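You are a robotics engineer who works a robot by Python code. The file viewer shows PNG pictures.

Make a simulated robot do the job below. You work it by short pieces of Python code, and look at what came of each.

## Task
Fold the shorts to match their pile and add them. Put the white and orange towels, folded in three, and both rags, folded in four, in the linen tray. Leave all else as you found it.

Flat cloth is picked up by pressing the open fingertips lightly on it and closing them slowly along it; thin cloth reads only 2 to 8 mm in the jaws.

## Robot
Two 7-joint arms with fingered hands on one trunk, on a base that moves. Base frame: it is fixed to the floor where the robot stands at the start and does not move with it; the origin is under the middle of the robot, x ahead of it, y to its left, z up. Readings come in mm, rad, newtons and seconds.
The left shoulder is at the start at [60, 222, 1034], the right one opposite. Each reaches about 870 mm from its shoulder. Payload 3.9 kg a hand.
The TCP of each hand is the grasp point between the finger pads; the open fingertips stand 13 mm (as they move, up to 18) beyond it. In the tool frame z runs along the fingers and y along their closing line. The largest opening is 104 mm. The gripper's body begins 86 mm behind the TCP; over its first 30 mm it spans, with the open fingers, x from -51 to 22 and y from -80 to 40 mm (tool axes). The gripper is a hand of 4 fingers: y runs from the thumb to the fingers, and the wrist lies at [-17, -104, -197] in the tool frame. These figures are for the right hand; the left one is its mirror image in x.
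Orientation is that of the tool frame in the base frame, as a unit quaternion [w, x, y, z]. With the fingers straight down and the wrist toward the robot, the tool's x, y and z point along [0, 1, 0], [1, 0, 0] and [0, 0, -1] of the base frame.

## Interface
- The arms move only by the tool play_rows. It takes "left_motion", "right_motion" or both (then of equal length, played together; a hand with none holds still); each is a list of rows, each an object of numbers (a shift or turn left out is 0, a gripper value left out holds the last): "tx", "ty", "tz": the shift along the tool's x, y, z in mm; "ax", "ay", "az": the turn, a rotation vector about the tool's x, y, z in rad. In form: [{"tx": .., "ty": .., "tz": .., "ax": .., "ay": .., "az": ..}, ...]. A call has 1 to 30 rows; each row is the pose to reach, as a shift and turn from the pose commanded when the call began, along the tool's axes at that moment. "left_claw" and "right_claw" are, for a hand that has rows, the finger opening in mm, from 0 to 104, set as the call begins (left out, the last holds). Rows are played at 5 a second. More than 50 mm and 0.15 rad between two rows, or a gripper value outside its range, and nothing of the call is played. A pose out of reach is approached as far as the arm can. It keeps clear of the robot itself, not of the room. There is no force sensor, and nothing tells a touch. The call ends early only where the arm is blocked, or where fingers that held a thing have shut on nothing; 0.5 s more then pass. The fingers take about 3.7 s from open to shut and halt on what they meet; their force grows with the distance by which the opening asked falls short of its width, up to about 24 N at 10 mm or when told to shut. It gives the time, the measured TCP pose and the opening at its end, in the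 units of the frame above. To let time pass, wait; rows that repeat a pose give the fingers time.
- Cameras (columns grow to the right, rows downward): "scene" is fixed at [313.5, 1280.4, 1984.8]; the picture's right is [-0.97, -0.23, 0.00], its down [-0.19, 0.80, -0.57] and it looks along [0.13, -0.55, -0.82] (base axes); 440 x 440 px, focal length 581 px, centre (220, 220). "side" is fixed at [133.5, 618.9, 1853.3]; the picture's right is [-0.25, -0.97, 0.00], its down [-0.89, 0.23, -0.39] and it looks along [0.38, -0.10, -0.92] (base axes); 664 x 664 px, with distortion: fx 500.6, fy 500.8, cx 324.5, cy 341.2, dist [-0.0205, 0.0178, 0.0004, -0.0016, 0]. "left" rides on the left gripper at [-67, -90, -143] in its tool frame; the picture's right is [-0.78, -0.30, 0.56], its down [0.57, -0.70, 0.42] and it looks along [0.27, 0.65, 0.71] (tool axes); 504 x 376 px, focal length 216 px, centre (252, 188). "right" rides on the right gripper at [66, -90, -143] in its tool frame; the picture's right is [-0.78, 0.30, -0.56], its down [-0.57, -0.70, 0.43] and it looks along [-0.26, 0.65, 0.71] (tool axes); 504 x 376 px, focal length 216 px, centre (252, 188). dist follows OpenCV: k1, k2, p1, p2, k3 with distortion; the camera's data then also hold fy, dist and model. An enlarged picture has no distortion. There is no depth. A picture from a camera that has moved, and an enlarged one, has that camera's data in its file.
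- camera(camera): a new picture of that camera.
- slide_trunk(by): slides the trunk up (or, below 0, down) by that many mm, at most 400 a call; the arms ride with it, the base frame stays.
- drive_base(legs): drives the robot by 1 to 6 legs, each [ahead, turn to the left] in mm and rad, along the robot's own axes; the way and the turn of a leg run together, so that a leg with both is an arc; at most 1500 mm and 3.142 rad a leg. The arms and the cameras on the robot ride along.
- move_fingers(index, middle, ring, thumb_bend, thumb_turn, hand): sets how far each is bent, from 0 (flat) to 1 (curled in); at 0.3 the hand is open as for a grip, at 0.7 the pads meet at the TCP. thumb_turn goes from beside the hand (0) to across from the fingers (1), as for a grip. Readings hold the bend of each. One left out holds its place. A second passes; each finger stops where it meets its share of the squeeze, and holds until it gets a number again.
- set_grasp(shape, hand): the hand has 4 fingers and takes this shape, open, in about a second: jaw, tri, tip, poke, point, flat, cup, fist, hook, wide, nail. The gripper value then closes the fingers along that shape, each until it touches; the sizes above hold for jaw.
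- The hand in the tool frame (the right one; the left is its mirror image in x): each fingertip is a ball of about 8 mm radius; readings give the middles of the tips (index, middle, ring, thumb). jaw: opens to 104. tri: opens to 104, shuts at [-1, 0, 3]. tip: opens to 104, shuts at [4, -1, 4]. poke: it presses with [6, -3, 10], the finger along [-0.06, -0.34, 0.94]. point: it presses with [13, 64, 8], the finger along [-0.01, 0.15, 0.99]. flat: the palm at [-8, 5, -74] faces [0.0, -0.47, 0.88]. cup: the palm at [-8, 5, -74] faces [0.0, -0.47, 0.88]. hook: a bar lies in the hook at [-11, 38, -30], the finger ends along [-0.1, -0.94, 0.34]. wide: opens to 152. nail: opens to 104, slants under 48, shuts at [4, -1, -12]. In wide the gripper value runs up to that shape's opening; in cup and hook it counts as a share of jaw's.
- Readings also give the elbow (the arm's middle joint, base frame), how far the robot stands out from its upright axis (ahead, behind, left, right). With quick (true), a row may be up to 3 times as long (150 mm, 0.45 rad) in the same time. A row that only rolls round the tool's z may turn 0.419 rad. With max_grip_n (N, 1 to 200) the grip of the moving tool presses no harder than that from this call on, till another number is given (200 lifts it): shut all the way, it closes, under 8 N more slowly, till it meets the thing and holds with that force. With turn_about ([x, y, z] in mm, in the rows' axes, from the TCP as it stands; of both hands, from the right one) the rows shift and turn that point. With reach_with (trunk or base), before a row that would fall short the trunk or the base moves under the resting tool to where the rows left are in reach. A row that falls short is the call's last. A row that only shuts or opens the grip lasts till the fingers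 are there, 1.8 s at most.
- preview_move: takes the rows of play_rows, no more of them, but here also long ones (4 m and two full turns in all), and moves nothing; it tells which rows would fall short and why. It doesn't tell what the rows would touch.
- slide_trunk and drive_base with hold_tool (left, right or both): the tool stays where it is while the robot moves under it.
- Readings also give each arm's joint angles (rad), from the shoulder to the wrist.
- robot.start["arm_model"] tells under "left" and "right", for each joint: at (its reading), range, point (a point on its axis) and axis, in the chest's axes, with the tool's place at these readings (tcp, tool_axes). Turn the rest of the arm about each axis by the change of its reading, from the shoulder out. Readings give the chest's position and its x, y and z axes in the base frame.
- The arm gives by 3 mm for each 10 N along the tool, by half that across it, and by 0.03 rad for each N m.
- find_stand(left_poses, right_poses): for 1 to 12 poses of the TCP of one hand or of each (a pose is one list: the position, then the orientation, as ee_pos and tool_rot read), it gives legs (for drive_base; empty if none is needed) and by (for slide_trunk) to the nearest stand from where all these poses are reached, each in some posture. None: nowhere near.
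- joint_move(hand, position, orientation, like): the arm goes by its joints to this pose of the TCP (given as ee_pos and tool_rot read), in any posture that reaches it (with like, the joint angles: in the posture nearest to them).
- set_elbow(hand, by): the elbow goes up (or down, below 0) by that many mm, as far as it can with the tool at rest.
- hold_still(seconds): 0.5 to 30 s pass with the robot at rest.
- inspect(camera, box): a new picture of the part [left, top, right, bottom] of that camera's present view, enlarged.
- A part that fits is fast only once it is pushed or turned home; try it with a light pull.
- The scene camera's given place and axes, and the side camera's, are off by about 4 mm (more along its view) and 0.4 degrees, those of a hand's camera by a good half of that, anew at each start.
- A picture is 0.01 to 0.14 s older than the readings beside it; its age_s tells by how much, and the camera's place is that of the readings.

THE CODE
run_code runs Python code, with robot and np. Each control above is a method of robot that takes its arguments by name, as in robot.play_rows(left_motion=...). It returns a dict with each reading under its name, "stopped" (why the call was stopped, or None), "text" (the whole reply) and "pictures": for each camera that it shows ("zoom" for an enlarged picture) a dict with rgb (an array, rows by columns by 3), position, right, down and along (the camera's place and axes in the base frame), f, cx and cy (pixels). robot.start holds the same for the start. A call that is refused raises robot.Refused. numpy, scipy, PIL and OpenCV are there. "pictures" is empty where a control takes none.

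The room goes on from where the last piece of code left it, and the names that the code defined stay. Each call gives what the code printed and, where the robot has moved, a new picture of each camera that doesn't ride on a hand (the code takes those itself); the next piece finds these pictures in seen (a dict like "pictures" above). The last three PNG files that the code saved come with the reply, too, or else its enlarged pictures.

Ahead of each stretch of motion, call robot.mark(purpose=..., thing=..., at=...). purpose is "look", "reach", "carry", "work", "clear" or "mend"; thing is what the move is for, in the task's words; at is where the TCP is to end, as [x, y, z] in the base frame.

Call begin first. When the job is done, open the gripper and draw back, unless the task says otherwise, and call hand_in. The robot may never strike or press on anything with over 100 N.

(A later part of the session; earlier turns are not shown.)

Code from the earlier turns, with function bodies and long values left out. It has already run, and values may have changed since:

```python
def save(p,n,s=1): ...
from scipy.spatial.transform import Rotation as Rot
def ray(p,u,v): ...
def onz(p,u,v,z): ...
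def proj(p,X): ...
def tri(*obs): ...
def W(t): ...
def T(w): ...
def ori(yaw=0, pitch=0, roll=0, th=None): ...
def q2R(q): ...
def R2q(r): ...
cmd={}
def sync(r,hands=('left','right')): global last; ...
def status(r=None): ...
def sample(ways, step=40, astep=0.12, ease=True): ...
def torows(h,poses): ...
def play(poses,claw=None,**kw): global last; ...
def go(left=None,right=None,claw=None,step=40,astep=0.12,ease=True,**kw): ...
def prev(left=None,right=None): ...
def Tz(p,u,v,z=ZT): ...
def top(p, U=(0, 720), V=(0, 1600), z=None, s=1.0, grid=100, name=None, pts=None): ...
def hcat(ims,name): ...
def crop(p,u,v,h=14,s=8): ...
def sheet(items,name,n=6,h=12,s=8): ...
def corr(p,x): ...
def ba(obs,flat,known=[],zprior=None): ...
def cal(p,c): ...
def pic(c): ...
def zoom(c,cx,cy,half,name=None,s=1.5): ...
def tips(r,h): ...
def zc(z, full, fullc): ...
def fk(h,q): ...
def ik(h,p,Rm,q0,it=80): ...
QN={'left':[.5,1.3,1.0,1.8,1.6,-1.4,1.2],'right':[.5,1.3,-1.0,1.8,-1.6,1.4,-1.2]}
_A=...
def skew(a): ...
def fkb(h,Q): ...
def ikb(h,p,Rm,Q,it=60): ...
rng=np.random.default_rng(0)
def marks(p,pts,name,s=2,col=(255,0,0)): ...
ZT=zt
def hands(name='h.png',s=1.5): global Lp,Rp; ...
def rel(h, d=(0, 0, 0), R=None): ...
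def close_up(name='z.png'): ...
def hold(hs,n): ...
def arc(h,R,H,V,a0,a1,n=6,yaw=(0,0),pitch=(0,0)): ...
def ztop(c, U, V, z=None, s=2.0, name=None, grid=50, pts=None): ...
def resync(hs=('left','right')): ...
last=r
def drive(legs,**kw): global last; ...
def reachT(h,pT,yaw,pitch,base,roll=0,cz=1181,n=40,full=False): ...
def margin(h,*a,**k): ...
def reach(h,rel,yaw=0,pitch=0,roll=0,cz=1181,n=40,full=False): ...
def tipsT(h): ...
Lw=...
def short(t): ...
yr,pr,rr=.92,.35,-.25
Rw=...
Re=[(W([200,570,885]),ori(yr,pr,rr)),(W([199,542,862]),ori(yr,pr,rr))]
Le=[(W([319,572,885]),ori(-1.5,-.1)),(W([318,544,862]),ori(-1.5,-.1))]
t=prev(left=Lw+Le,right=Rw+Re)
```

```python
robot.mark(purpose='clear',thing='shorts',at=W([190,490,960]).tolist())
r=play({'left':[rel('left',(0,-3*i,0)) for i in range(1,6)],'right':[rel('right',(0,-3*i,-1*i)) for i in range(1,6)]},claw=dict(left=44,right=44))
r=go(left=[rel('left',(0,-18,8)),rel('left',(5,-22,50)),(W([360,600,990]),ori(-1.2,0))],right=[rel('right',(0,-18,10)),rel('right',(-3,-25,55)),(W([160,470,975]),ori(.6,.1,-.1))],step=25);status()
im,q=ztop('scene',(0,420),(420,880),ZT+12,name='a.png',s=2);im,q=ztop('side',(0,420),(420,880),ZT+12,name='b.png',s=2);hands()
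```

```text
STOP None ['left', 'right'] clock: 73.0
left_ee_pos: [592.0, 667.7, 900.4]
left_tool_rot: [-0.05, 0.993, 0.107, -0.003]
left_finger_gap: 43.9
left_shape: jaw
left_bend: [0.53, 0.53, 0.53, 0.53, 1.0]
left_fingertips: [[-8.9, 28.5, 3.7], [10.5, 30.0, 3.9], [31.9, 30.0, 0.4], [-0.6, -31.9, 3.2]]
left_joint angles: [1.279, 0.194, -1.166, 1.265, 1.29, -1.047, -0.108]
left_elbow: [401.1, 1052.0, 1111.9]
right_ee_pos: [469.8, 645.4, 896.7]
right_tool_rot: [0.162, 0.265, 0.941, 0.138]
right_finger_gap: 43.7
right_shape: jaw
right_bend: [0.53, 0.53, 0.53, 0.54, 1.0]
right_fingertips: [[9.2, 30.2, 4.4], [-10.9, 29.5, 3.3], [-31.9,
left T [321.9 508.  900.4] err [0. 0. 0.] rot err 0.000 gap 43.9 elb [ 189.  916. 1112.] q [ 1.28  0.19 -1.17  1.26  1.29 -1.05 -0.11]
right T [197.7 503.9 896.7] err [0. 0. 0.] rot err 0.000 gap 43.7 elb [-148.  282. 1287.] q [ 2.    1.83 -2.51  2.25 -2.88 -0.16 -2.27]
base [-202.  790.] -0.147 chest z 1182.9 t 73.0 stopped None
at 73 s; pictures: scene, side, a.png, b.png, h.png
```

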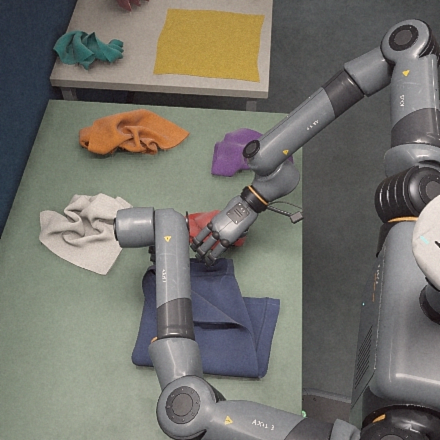

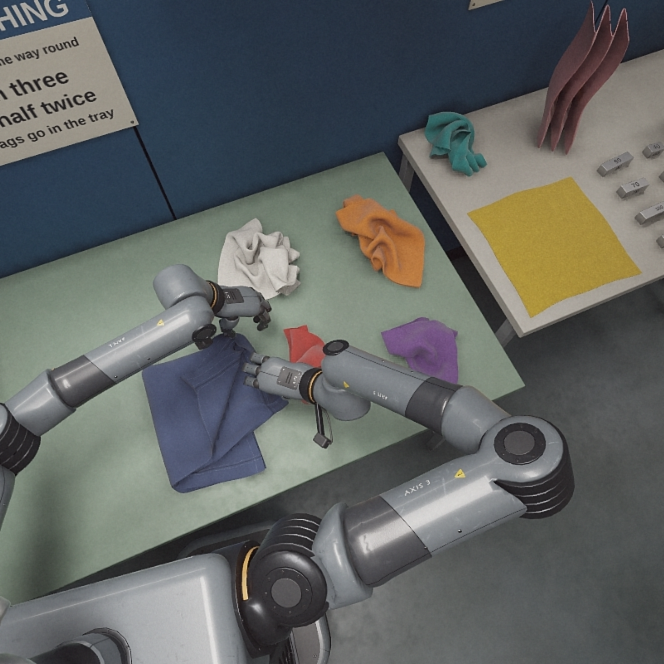

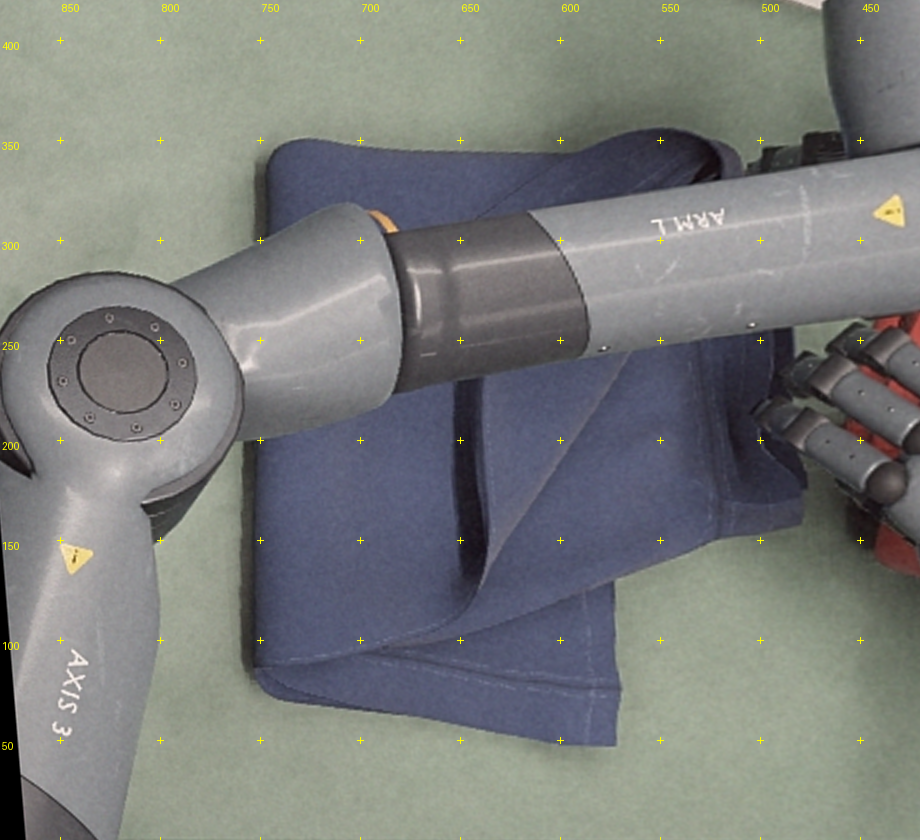

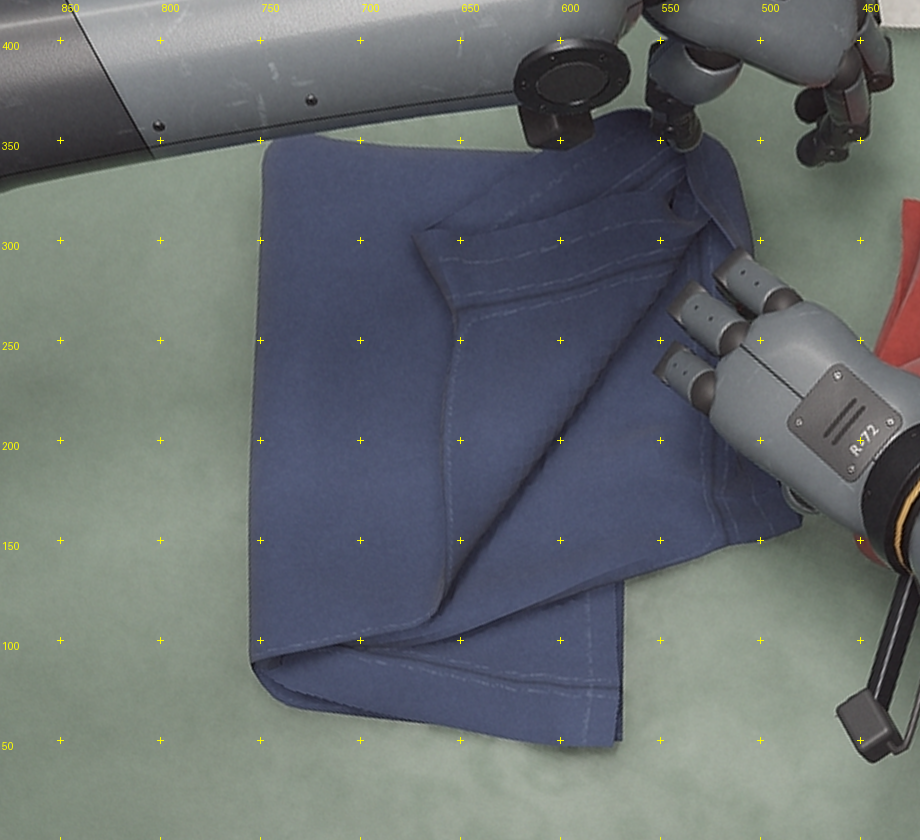

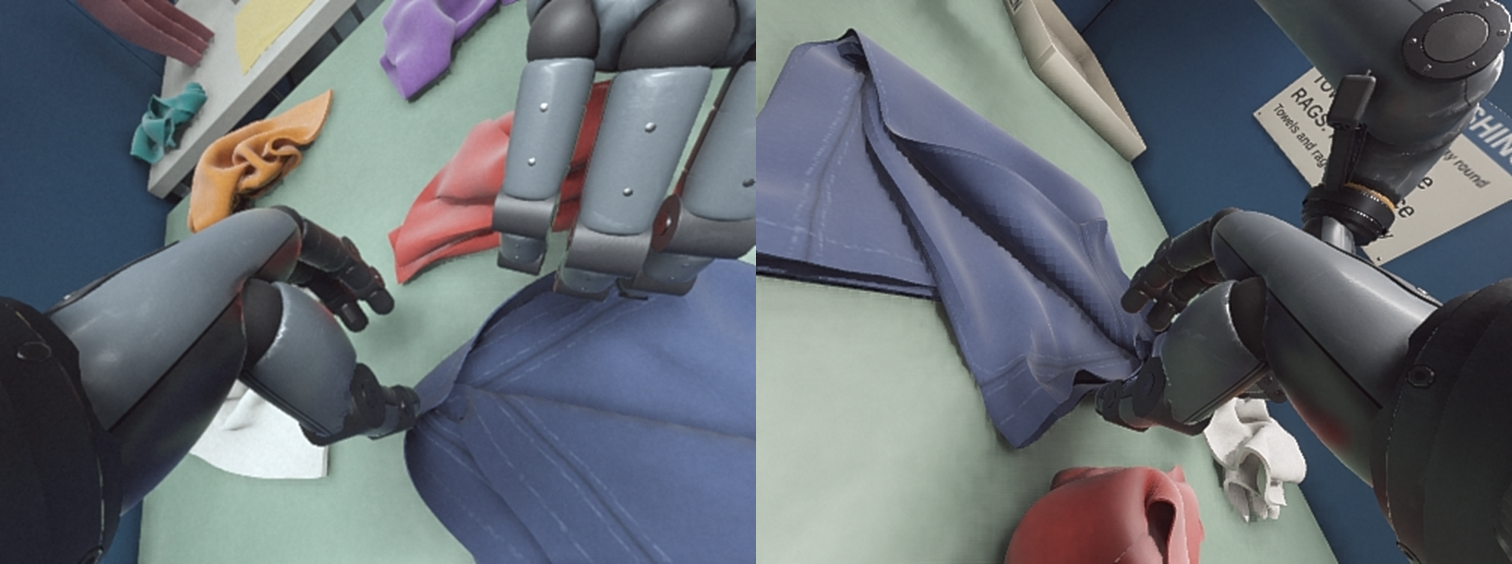

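```python
Lw=[(W([330,540,950]),ori(-1.6,0)),(W([345,760,960]),ori(-1.9,0))]
for Rw in([(W([205,500,940]),ori(.85,.1,-.2)),(W([230,420,1010]),ori(.4,0,0))],[(W([230,510,940]),ori(.85,0,-.1)),(W([260,420,1020]),ori(.3,-.1,0))]):
    t=prev(left=Lw,right=Rw);print(short(t))
    if t.startswith('every'):break
if t.startswith('every'):
    r=go(left=Lw,right=Rw);status()
    im,Sq=ztop('scene',(0,420),(420,880),ZT+12,name='a.png',s=2);im,Dq=ztop('side',(0,420),(420,880),ZT+12,name='b.png',s=2);hands()
```

```text
right hand would fall short: row 1, 2 (row 1: joint 3, 5 at its end (1 is at the shoulder); short by 44.0 mm and 0.279 rad; another posture of the arm reaches the last pose; with reach_with the robot looks for a place from which t
right hand would fall short: row 1, 2 (row 1: joint 3, 5 at its end (1 is at the shoulder); short by 54.0 mm and 0.384 rad; another posture of the arm reaches the last pose; with reach_with the robot looks for a place from which t
at 73 s; pictures: scene, side
```

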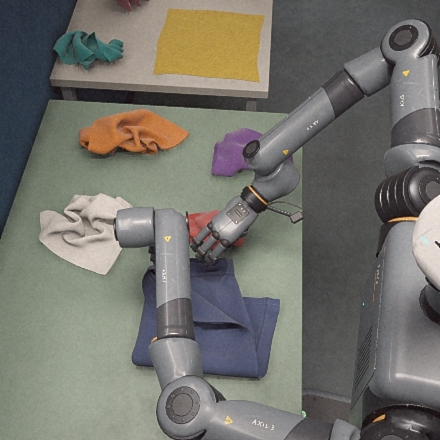

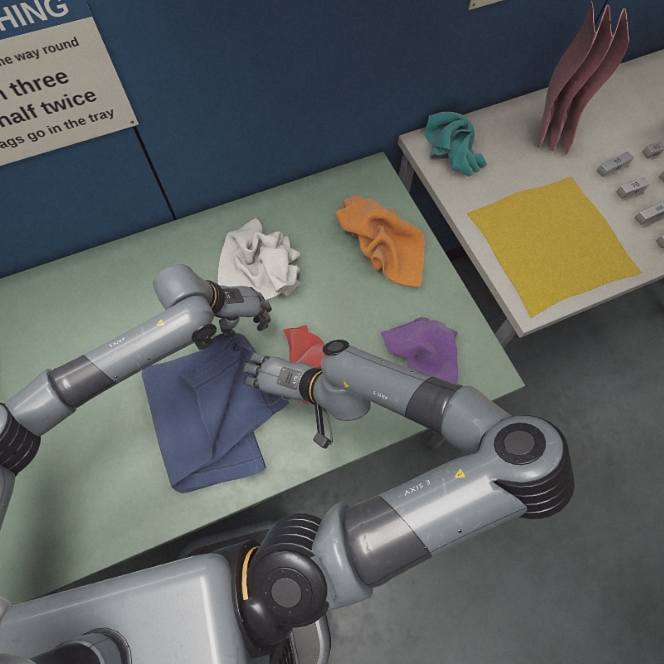

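```python
def chest(r=None):
    r=r or last;return np.array(r['chest position']),np.array(r['chest axes']).T
def fkW(h,Q):
    c,A=chest();x,R,pts,ax=fkb(h,np.atleast_2d(Q));return x@A.T+c,Rot.from_matrix(A@R),pts@A.T+c
q0=np.array(last['right_joint angles']);x,R,pts=fkW('right',q0);print('fk err',x[0]-last['right_ee_pos'])
Q,el=reachT('right',[200,430,1020],.3,0,np.array([-202,790,-.147]),full=True,n=80)
lo,hi=_A['right'][5].T;m=np.minimum(Q-lo,hi-Q).min(1);i=np.argsort(-m)[:5];print(Q[i].round(2),el[i].round(),m[i].round(2))
qg=Q[i[0]]
x,R,pts=fkW('right',q0+np.linspace(0,1,9)[:,None]*(qg-q0));print(np.array([T(a) for a in x]).round())
off=cmd['right'][0]-x[0]
Rw=[(x[k]+off*(1-k/8),R[k]) for k in range(1,9)]
print(short(prev(right=Rw)))
```

```text
fk err [-0.63456664 -0.11780318 -0.69509343]
[[ 0.55  2.19 -0.8   2.16 -0.92  0.51  2.78]
 [ 0.19  2.42 -0.6   2.23 -0.36  0.33  2.32]
 [ 0.13  2.51 -0.59  2.29 -0.03  0.27  2.04]
 [ 0.13  2.51 -0.59  2.29 -0.03  0.27  2.03]
 [ 0.13  2.51 -0.59  2.29 -0.03  0.27  2.03]] [[  61. -470. 1335.]
 [  72. -426. 1389.]
 [  77. -406. 1407.]
 [  77. -406. 1407.]
 [  77. -406. 1407.]] [0.22 0.15 0.05 0.05 0.05]
[[ 197.  504.  896.]
 [ 212.  516.  925.]
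 [ 241.  506.  964.]
 [ 269.  468.  996.]
 [ 280.  414. 1011.]
 [ 268.  371. 1008.]
 [ 241.  358. 1000.]
 [ 215.  380. 1002.]
 [ 201.  427. 1022.]]
right hand would fall short: row 4, 5, 6, 7, 8 (row 4: joint 2, 5, 7 at its end (1 is at the shoulder); short by 14.0 mm and 1.379 rad; another posture of the arm reaches the last pose; with reach_with the robot looks for a place
at 73 s; pictures: scene, side
```

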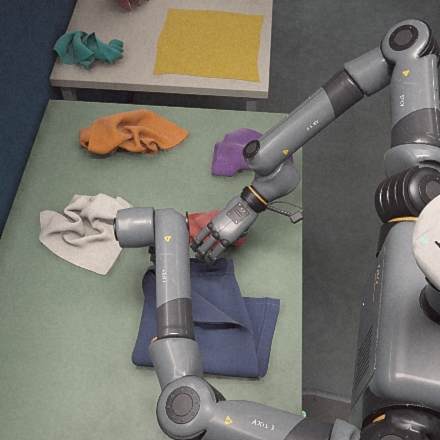

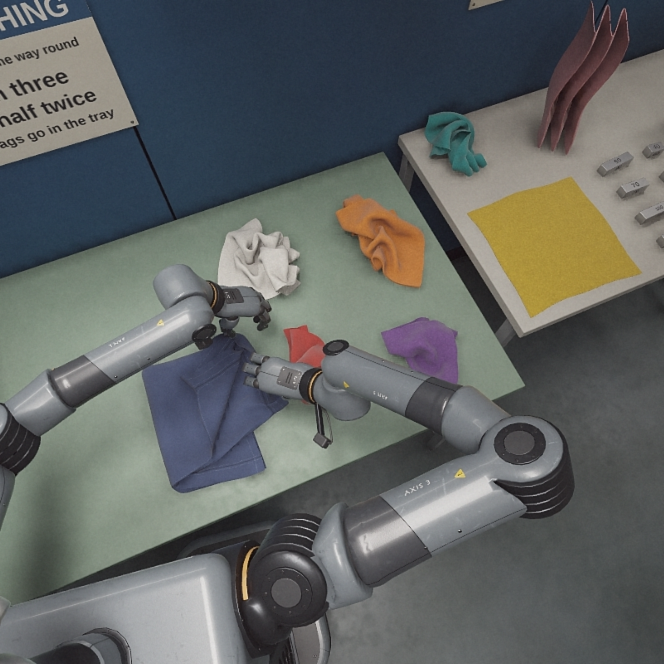

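```python
QN['right']=[.5,1.3,-1.0,1.8,1.3,-1.2,.4]
def reach(h,rel,yaw=0,pitch=0,roll=0,cz=1181,n=40,full=False):
    Q=np.array(QN[h])+rng.normal(0,.6,(n,7))
    Q,e,pts=ikb(h,np.array(rel,float)-[0,0,cz],ori(yaw,pitch,roll,th=0).as_matrix(),Q)
    el=pts[:,3]+[0,0,cz];s=1 if h=='left' else -1
    ok=(el[:,2]>ZT+70)&((s*el[:,1]>230)|(el[:,0]>260))&(Q[:,5]<0)
    if full: return Q[ok&(e<1)],el[ok&(e<1)]
    return int(e[ok].min()) if ok.any() else -1
def best(h,rel,yaw,pitch=0,roll=0,cz=1181):
    Q,el=reach(h,rel,yaw,pitch,roll,cz,60,True)
    if not len(Q):return None
    lo,hi=_A[h][5].T;c=(((Q-(lo+hi)/2)/(hi-lo))**2).sum(1);i=c.argmin();return Q[i].round(2),el[i].round()
for rel_ in([450,-250,836],[450,0,836],[650,-200,836],[450,-300,1150]):
    for yaw in(-1.2,-.6,0,.7,1.5): print(rel_,yaw,best('right',rel_,yaw))
qg=np.array([1.5,1.9,-1.6,2.15,-2.5,0.1,-2.5])
x,R,pts=fkW('right',q0+np.linspace(0,1,5)[:,None]*(qg-q0));print(np.array([T(a) for a in x]).round())
```

```text
[450, -250, 836] -1.2 (array([ 0.  ,  0.18, -0.43,  2.04, -0.52, -1.96,  1.43]), array([  98., -264.,  895.]))
[450, -250, 836] -0.6 (array([-0.08,  0.63, -0.51,  2.27, -0.11, -1.64,  1.25]), array([  72., -383.,  938.]))
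[450, -250, 836] 0 (array([-0.1 ,  1.18, -0.52,  2.37,  0.3 , -1.09,  1.06]), array([  74., -486., 1056.]))
[450, -250, 836] 0.7 (array([ 0.12,  1.56, -0.66,  2.31,  0.99, -0.55,  0.28]), array([ 108., -511., 1162.]))
[450, -250, 836] 1.5 (array([ 0.24,  1.29, -0.47,  2.04,  1.77, -1.1 , -1.  ]), array([ 142., -494., 1099.]))
[450, 0, 836] -1.2 (array([ 1.29,  0.42, -1.58,  1.88,  1.11, -1.96,  2.94]), array([ 368., -249., 1119.]))
[450, 0, 836] -0.6 (array([ 0.88,  0.5 , -1.4 ,  2.03,  0.4 , -1.96,  2.17]), array([ 313., -302., 1025.]))
[450, 0, 836] 0 (array([ 0.39,  0.45, -1.07,  2.1 , -0.05, -1.63,  1.23]), array([ 201., -318.,  937.]))
[450, 0, 836] 0.7 (array([ 0.6 ,  0.82, -1.14,  2.21,  0.42, -1.11,  0.78]), array([ 240., -400., 1018.]))
[450, 0, 836] 1.5 (array([ 0.79,  0.89, -1.1 ,  2.08,  1.26, -0.92, -0.29]), array([ 275., -404., 1065.]))
[650, -200, 836] -1.2 (array([ 0.73,  0.34, -0.68,  1.29,  0.08, -1.83,  1.79]), array([ 293., -275.,  992.]))
[650, -200, 836] -0.6 (array([ 0.6 ,  0.55, -0.72,  1.56,  0.17, -1.52,  1.36]), array([ 261., -338.,  988.]))
[650, -200, 836] 0 (array([ 0.6 ,  0.81, -0.79,  1.69,  0.5 , -1.12,  0.89]), array([ 247., -399., 1024.]))
[650, -200, 836] 0.7 (array([ 0.7 ,  0.92, -0.8 ,  1.59,  1.17, -0.88, -0.05]), array([ 258., -418., 1062.]))
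[650, -200, 836] 1.5 (array([ 0.86,  0.66, -0.58,  1.1 ,  1.55, -1.39, -1.19]), array([ 310., -352., 1058.]))
[450, -300, 1150] -1.2 (array([-0.11,  2.4 ,  0.51,  2.29,  1.83, -1.57,  2.11]), array([ 111., -409., 1400.]))
[450, -300, 1150] -0.6 (array([ 0.3 ,  1.9 ,  0.16,  2.46,  1.49, -1.58,  1.56]), array([ 100., -492., 1289.]))
[450, -300, 1150] 0 (array([ 0.23,  1.34,  0.36,  2.44,  1.36, -1.71,  0.83]), array([ 133., -504., 1136.]))
[450, -300, 1150] 0.7 (array([ 0.2 ,  1.35,  0.45,  2.24,  1.77, -1.56,  0.07]), array([ 126., -506., 1137.]))
[450, -300, 1150] 1.5 (array([ 0.53,  1.4 ,  0.12,  1.93,  2.19, -1.74, -0.71]), array([ 171., -498., 1168.]))
[[ 197.  504.  896.]
 [ 241.  491.  930.]
 [ 278.  475.  969.]
 [ 309.  458. 1012.]
 [ 332.  441. 1058.]]
at 73 s; pictures: none, as the robot has not moved
```

```python
x,R,pts=fkW('right',q0+np.array([.25,.5,.75,.95])[:,None]*(qg-q0))
Rw=[(x[k]+off,R[k]) for k in range(4)]
Lw=[(W([328,560,945]),ori(-1.55,0)),(W([335,640,965]),ori(-1.65,0)),(W([340,720,965]),ori(-1.8,0)),(W([345,790,960]),ori(-1.9,0))]
t=prev(left=Lw,right=Rw);print(short(t))
def jmove(h,p,R,like):
    r=robot.joint_move(hand=h,position=[float(a) for a in p],orientation=[float(a) for a in R2q(R)],like=[float(a) for a in like]);sync(r,[h]);cmd[h]=(np.array(p,float),R);return r
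if t.startswith('every'):
    robot.mark(purpose='clear',thing='shorts',at=W([260,380,1080]).tolist())
    r=go(left=Lw,right=Rw);status()
    b=best('right',[510,-340,1080],.3);print(b)
    r=jmove('right',W([260,380,1080]),ori(.15),b[0]);status()
    im,Sq=ztop('scene',(0,420),(420,880),ZT+12,name='a.png',s=2);im,Dq=ztop('side',(0,420),(420,880),ZT+12,name='b.png',s=2);hands()
```

```text
every row is in reach
left T [344.3 789.6 960.9] err [-0.7 -0.5  0.9] rot err 0.004 gap 43.7 elb [ 158. 1143. 1121.] q [ 0.97  0.94 -0.79  1.79  1.81 -1.33 -0.83]
right T [ 328.6  444.  1050.2] err [ 0.5 -0.4  0.5] rot err 0.003 gap 43.7 elb [-161.  284. 1289.] q [ 1.95  1.89 -2.08  2.16 -2.64  0.1  -2.38]
base [-202.  790.] -0.147 chest z 1182.3 t 75.4 stopped None
(array([ 0.09,  1.4 ,  0.23,  2.21,  1.41, -1.32,  0.35]), array([ 112., -508., 1143.]))
left T [344.4 789.9 960.8] err [-0.6 -0.2  0.8] rot err 0.006 gap 43.7 elb [ 158. 1143. 1120.] q [ 0.97  0.94 -0.79  1.78  1.82 -1.34 -0.82]
right T [ 260.1  379.8 1079.9] err [ 0.2 -0.2 -0.1] rot err 0.002 gap 43.7 elb [-157.  268. 1145.] q [ 0.14  1.41  0.19  2.2   1.4  -1.32  0.36]
base [-202.  790.] -0.147 chest z 1180.7 t 81.1 stopped None
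at 81 s; pictures: scene, side, a.png, b.png, h.png
```

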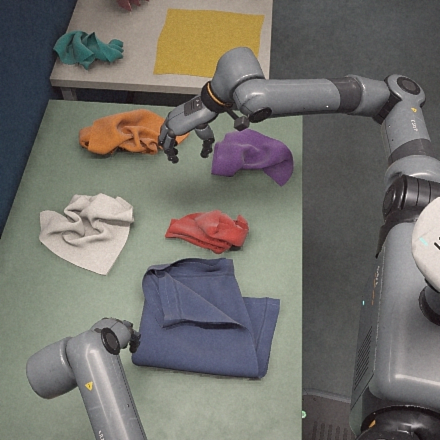

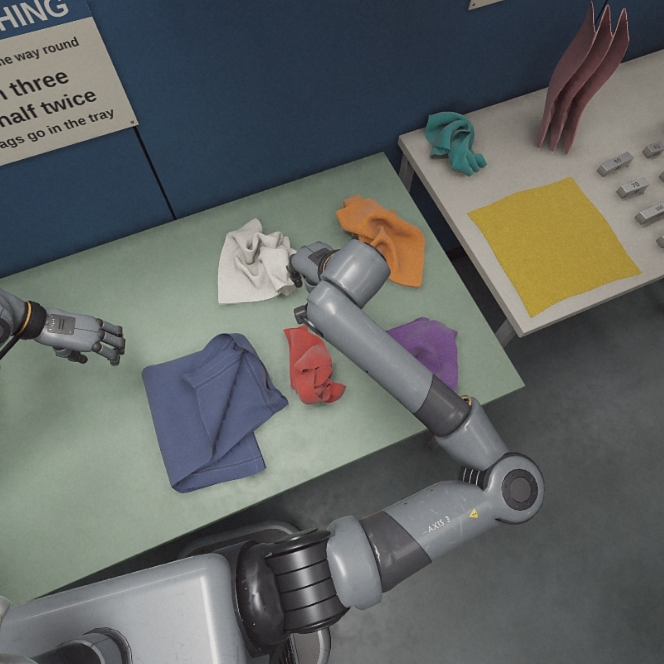

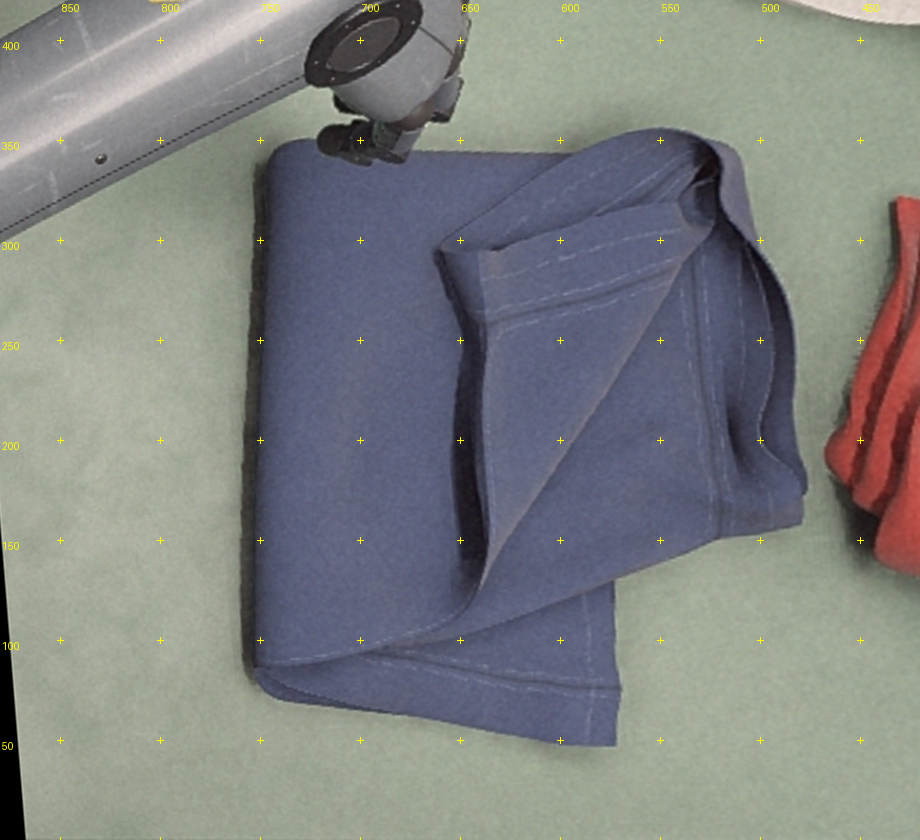

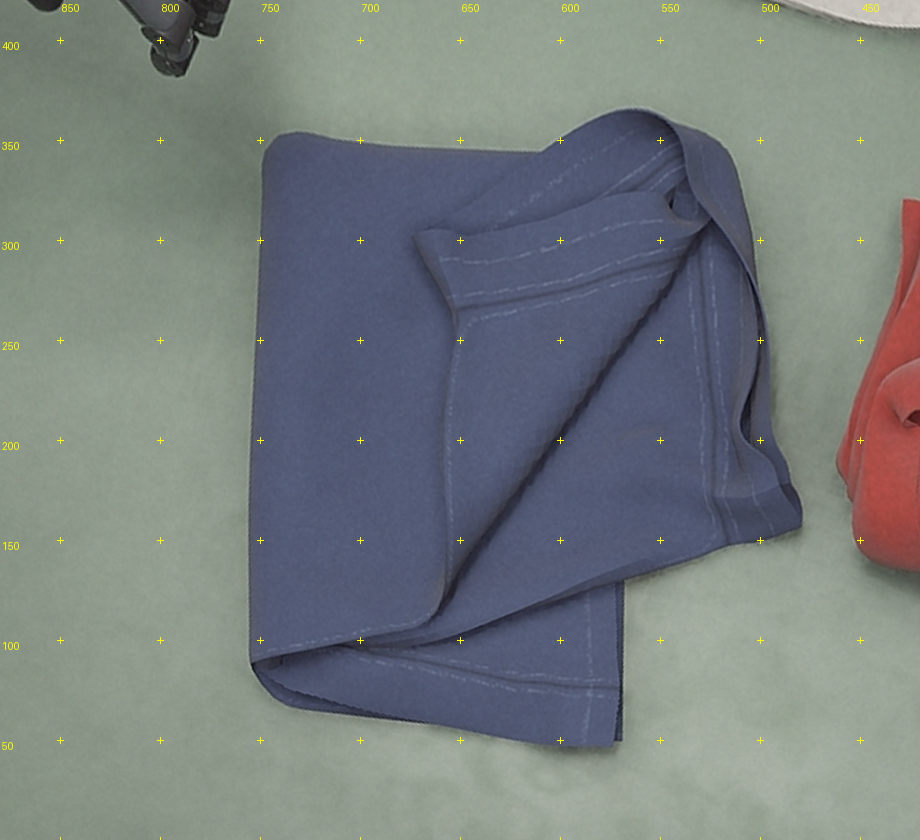

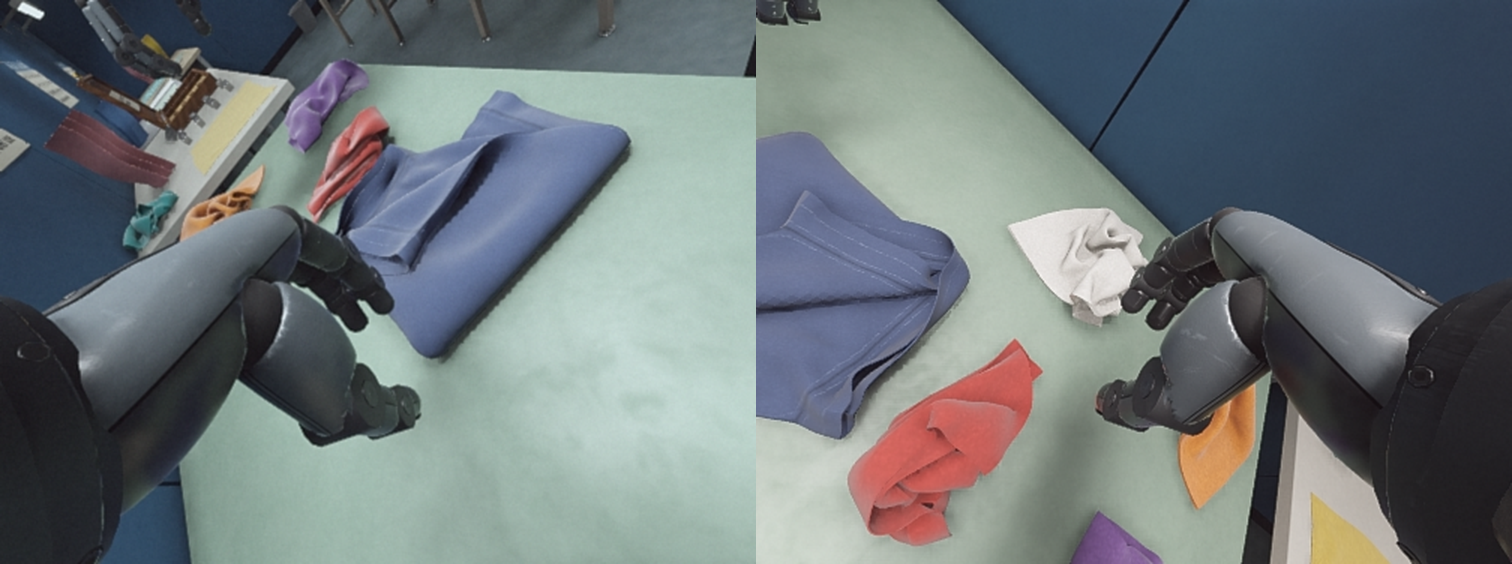

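```python
def tri2(a,b,z,pa=None,pb=None):
    # a: (U,V) in the scene top view, b: (U,V) in the side top view, both on plane z
    pa=pa or Sq;pb=pb or Dq
    X,e=tri((pa,*proj(pa,W([a[0],a[1],z]))[0]),(pb,*proj(pb,W([b[0],b[1],z]))[0]));return T(X).round(1),e[0]
def uv(px,U,V,s): return (U[1]-px[1]/s,V[1]-px[0]/s)
f=lambda p:uv(p,(0,420),(420,880),2)
for nm,a,b in[('tip',(441,246),(414,232)),('top ply corner',(478,252),(440,258)),('band seam',(486,325),(456,310)),('hem',(616,746),(614,746)),('waist corner',(802,524),(801,527)),('fold corner',(254,668),(252,664))]:
    print(nm,tri2(f(a),f(b),ZT+12))
zoom('left',285,150,55,'a.png',2);zoom('right',70,170,60,'b.png',2)
```

```text
tip (array([293.7, 669.7, 857.7]), 0.1)
top ply corner (array([285.8, 654.9, 858.5]), 5.2)
band seam (array([254.7, 648.8, 860.2]), 0.0)
hem (array([ 46.9, 572.9, 835.6]), 0.2)
waist corner (array([157.4, 479.1, 833.6]), 0.7)
fold corner (array([ 86.7, 753.7, 837. ]), 0.7)
at 81 s; pictures: a.png, b.png
```

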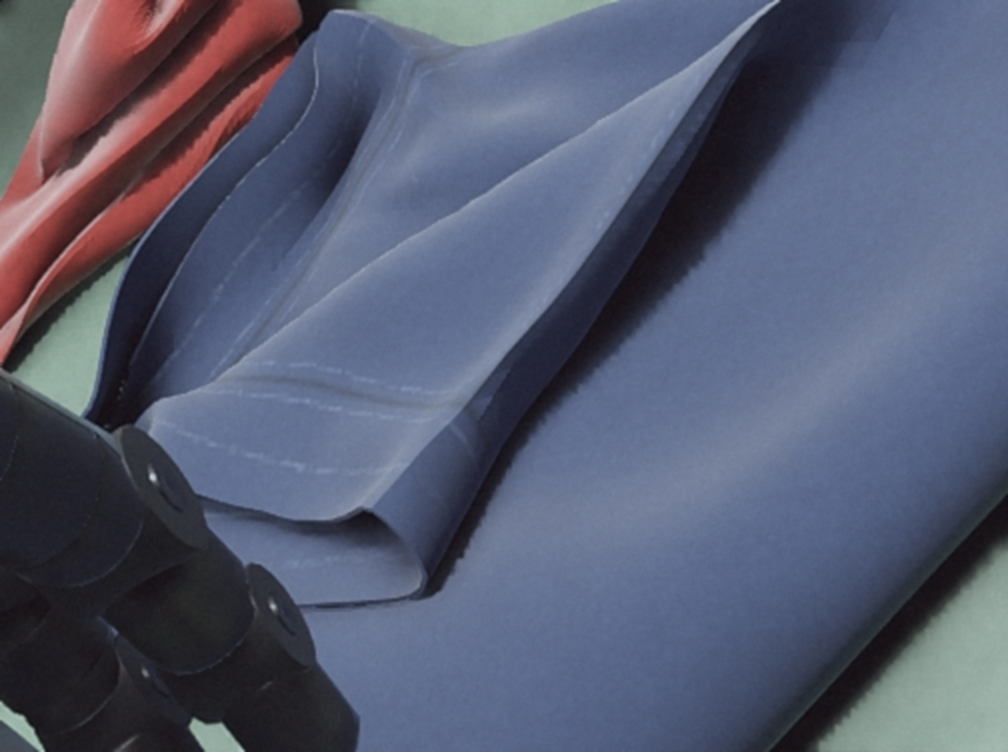

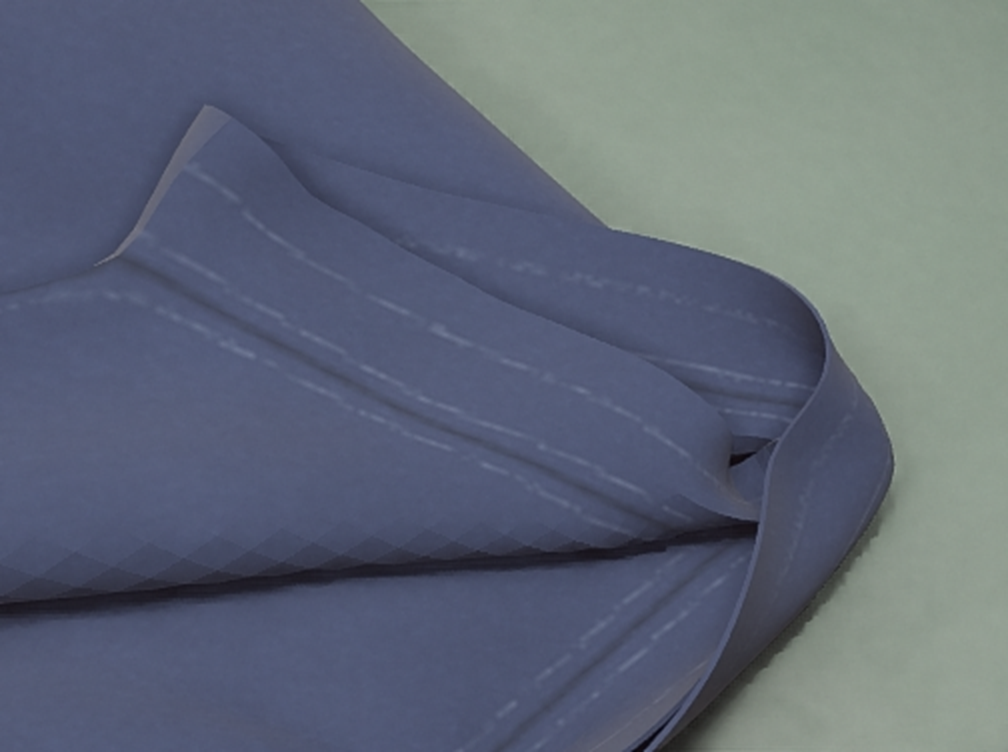

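```python
robot.mark(purpose='mend',thing='shorts',at=W([272,648,854]).tolist())
r=go(left=[(W([285,675,905]),ori(-1.95,.12)),(W([272,648,875]),ori(-1.95,.15)),(W([272,648,854]),ori(-1.95,.15))],claw=dict(left=40),step=22);status();print(tipsT('left'))
zoom('left',262,245,70,'a.png',1.5)
r=play(hold(['left'],9),claw=dict(left=0));print(r['left_finger_gap'])
r=go(left=[rel('left',(-14,-18,36))],step=15)
zoom('left',282,225,90,'b.png',1.5)
im,Sq=ztop('scene',(0,420),(420,880),ZT+12,name='c.png',s=1.6)
```

```text
left T [271.1 648.5 854.6] err [-1.   0.3  0.6] rot err 0.003 gap 41.4 elb [ 161. 1071. 1050.] q [ 0.88  0.62 -0.99  1.73  1.61 -1.06 -0.79]
right T [ 260.1  379.7 1079.8] err [ 0.2 -0.3 -0.2] rot err 0.004 gap 43.7 elb [-158.  268. 1146.] q [ 0.13  1.41  0.18  2.2   1.4  -1.32  0.36]
base [-202.  790.] -0.147 chest z 1182.3 t 83.8 stopped None
[[252. 625. 855.]
 [270. 618. 855.]
 [291. 611. 858.]
 [282. 675. 847.]]
0.0
at 89 s; pictures: scene, side, a.png, b.png, c.png
```

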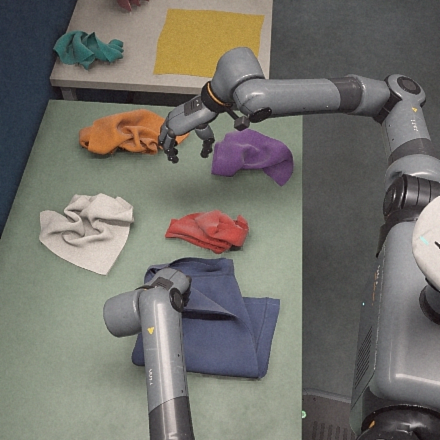

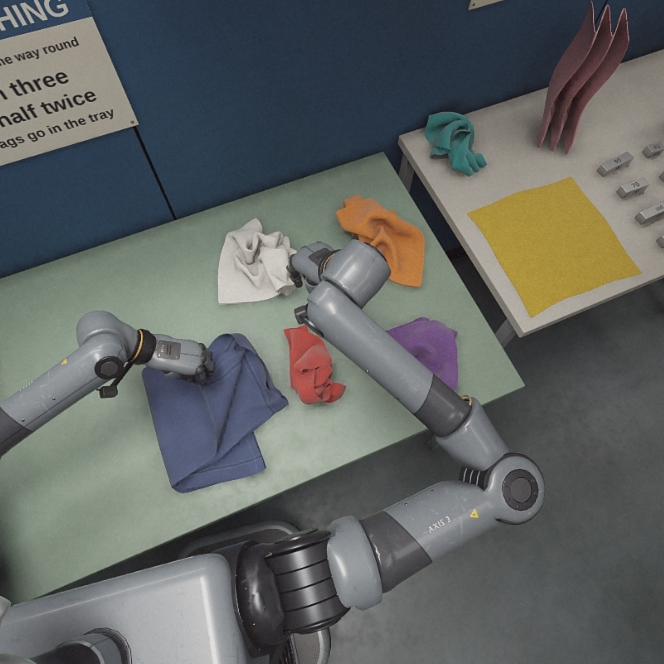

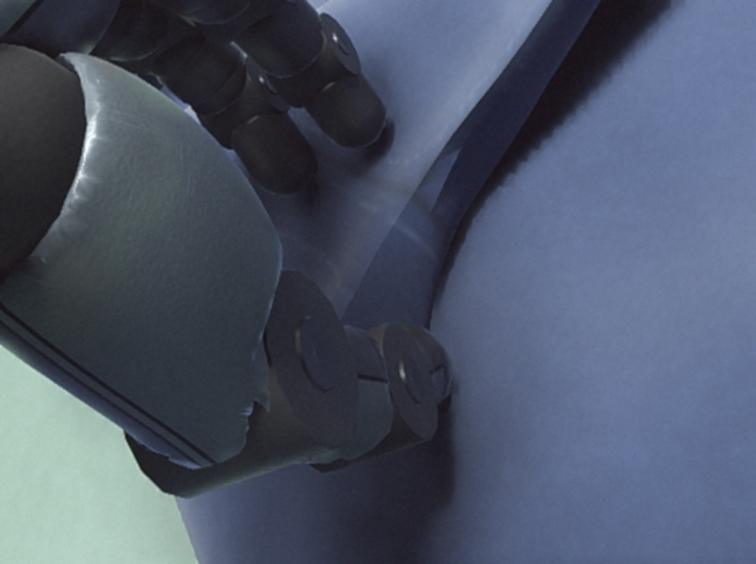

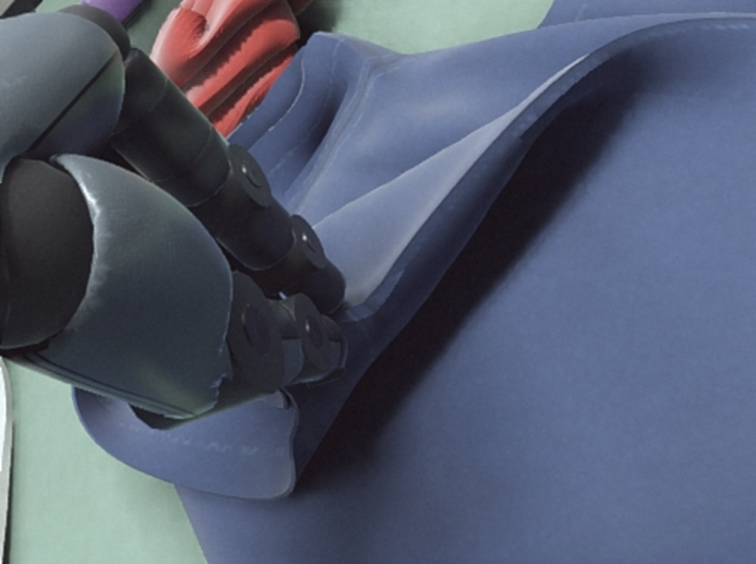

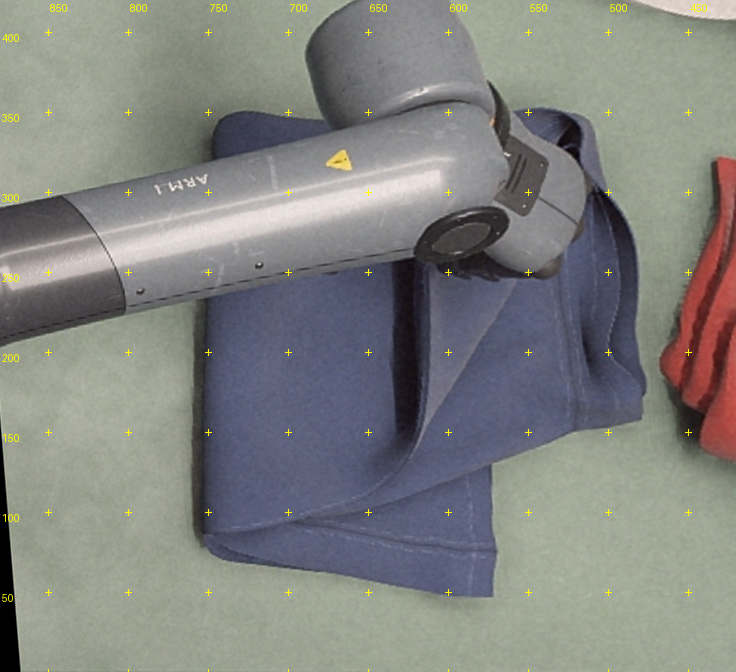

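```python
Lw=[(W([222,590,918]),ori(-1.95,.02)),(W([192,548,895]),ori(-1.95,-.12)),(W([168,516,862]),ori(-1.95,-.25))]
t=prev(left=Lw);print(short(t))
if t.startswith('every'):
    r=go(left=Lw,step=25);status()
    im,Sq=ztop('scene',(0,420),(420,880),ZT+12,name='a.png',s=2);im,Dq=ztop('side',(0,420),(420,880),ZT+12,name='b.png',s=2);hands()
```

```text
every row is in reach
left T [167.8 515.8 862.4] err [-0.2 -0.2  0.4] rot err 0.005 gap 0.0 elb [ 180.  909. 1091.] q [ 1.23  0.15 -1.29  1.57  1.28 -1.2  -0.21]
right T [ 260.4  379.5 1079.5] err [ 0.5 -0.5 -0.5] rot err 0.004 gap 43.7 elb [-158.  268. 1146.] q [ 0.13  1.41  0.18  2.2   1.39 -1.31  0.36]
base [-202.  790.] -0.147 chest z 1182.6 t 91.2 stopped None
at 91 s; pictures: scene, side, a.png, b.png, h.png
```

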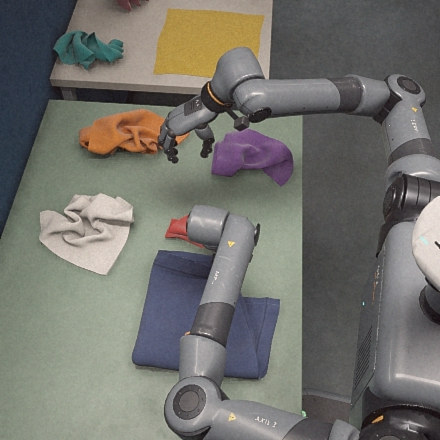

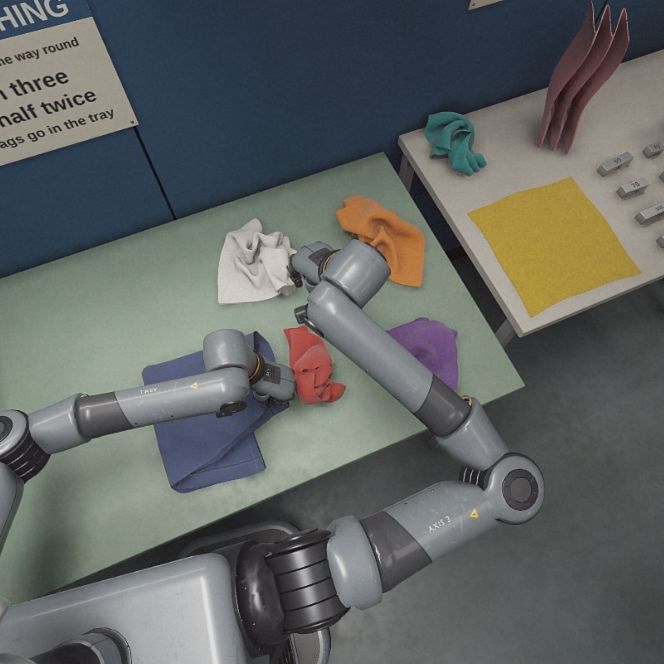

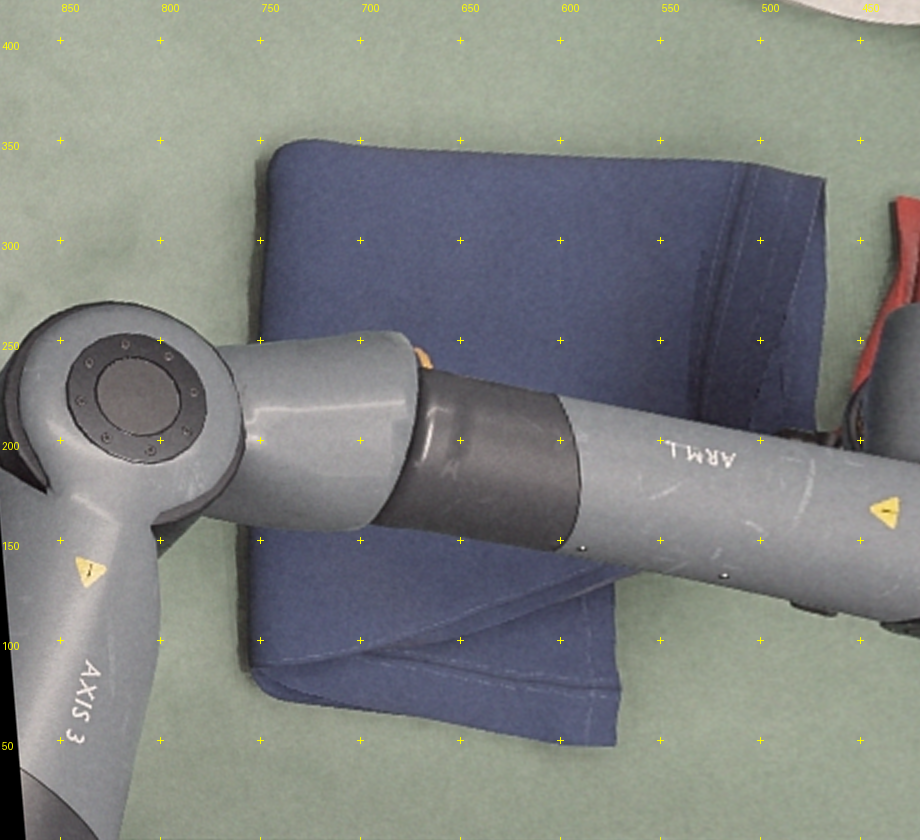

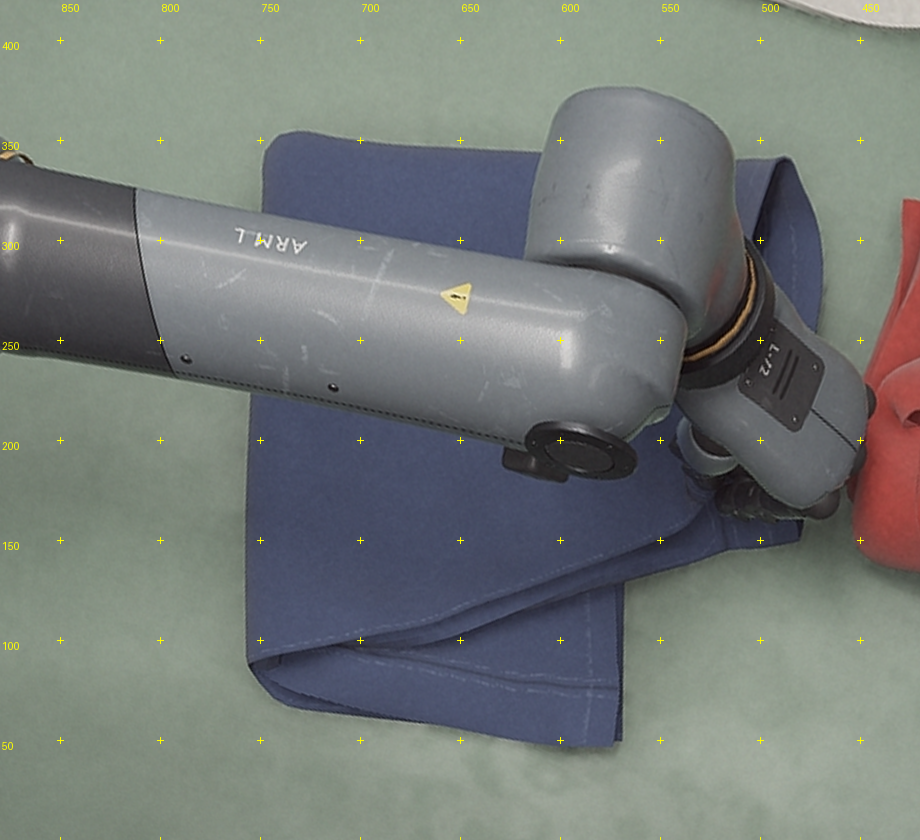

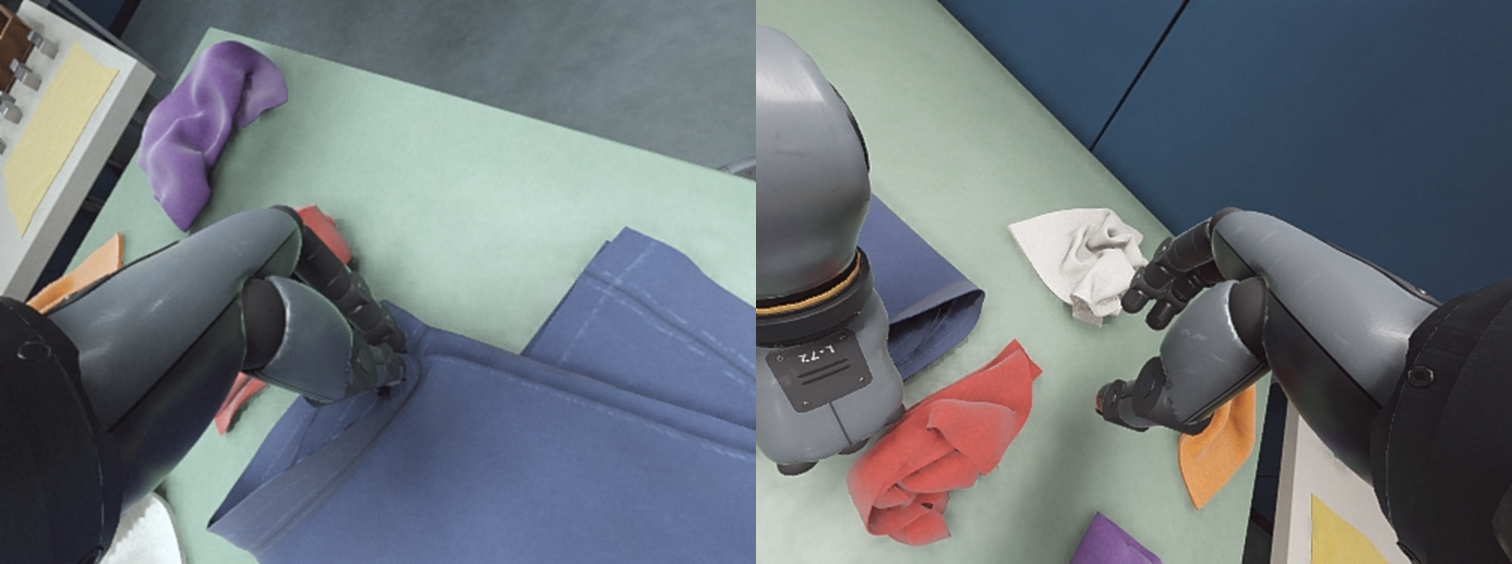

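```python
robot.mark(purpose='clear',thing='shorts',at=W([230,700,1020]).tolist())
r=play({'left':[rel('left',(-1*i,-3*i,0)) for i in range(1,6)]},claw=dict(left=40))
Lw=[rel('left',(-4,-18,8)),rel('left',(-4,-22,55)),(W([250,640,1000]),ori(-1.6,0)),(W([300,850,1010]),ori(-1.3,0))]
t=prev(left=Lw);print(short(t))
r=go(left=Lw,claw=dict(left=56),step=35);status()
im,Sq=ztop('scene',(0,420),(420,880),ZT+12,name='a.png',s=2);im,Dq=ztop('side',(0,420),(420,880),ZT+12,name='b.png',s=2);hands()
```

```text
every row is in reach
left T [ 299.6  849.5 1011. ] err [-0.4 -0.6  1. ] rot err 0.002 gap 55.2 elb [  78. 1233. 1148.] q [ 0.69  1.31 -0.53  2.27  1.62 -1.12 -0.12]
right T [ 259.8  380.  1079.8] err [-0.2 -0.1 -0.2] rot err 0.002 gap 43.7 elb [-158.  268. 1145.] q [ 0.13  1.41  0.19  2.2   1.4  -1.32  0.36]
base [-202.  790.] -0.147 chest z 1182.0 t 96.5 stopped None
at 96 s; pictures: scene, side, a.png, b.png, h.png
```

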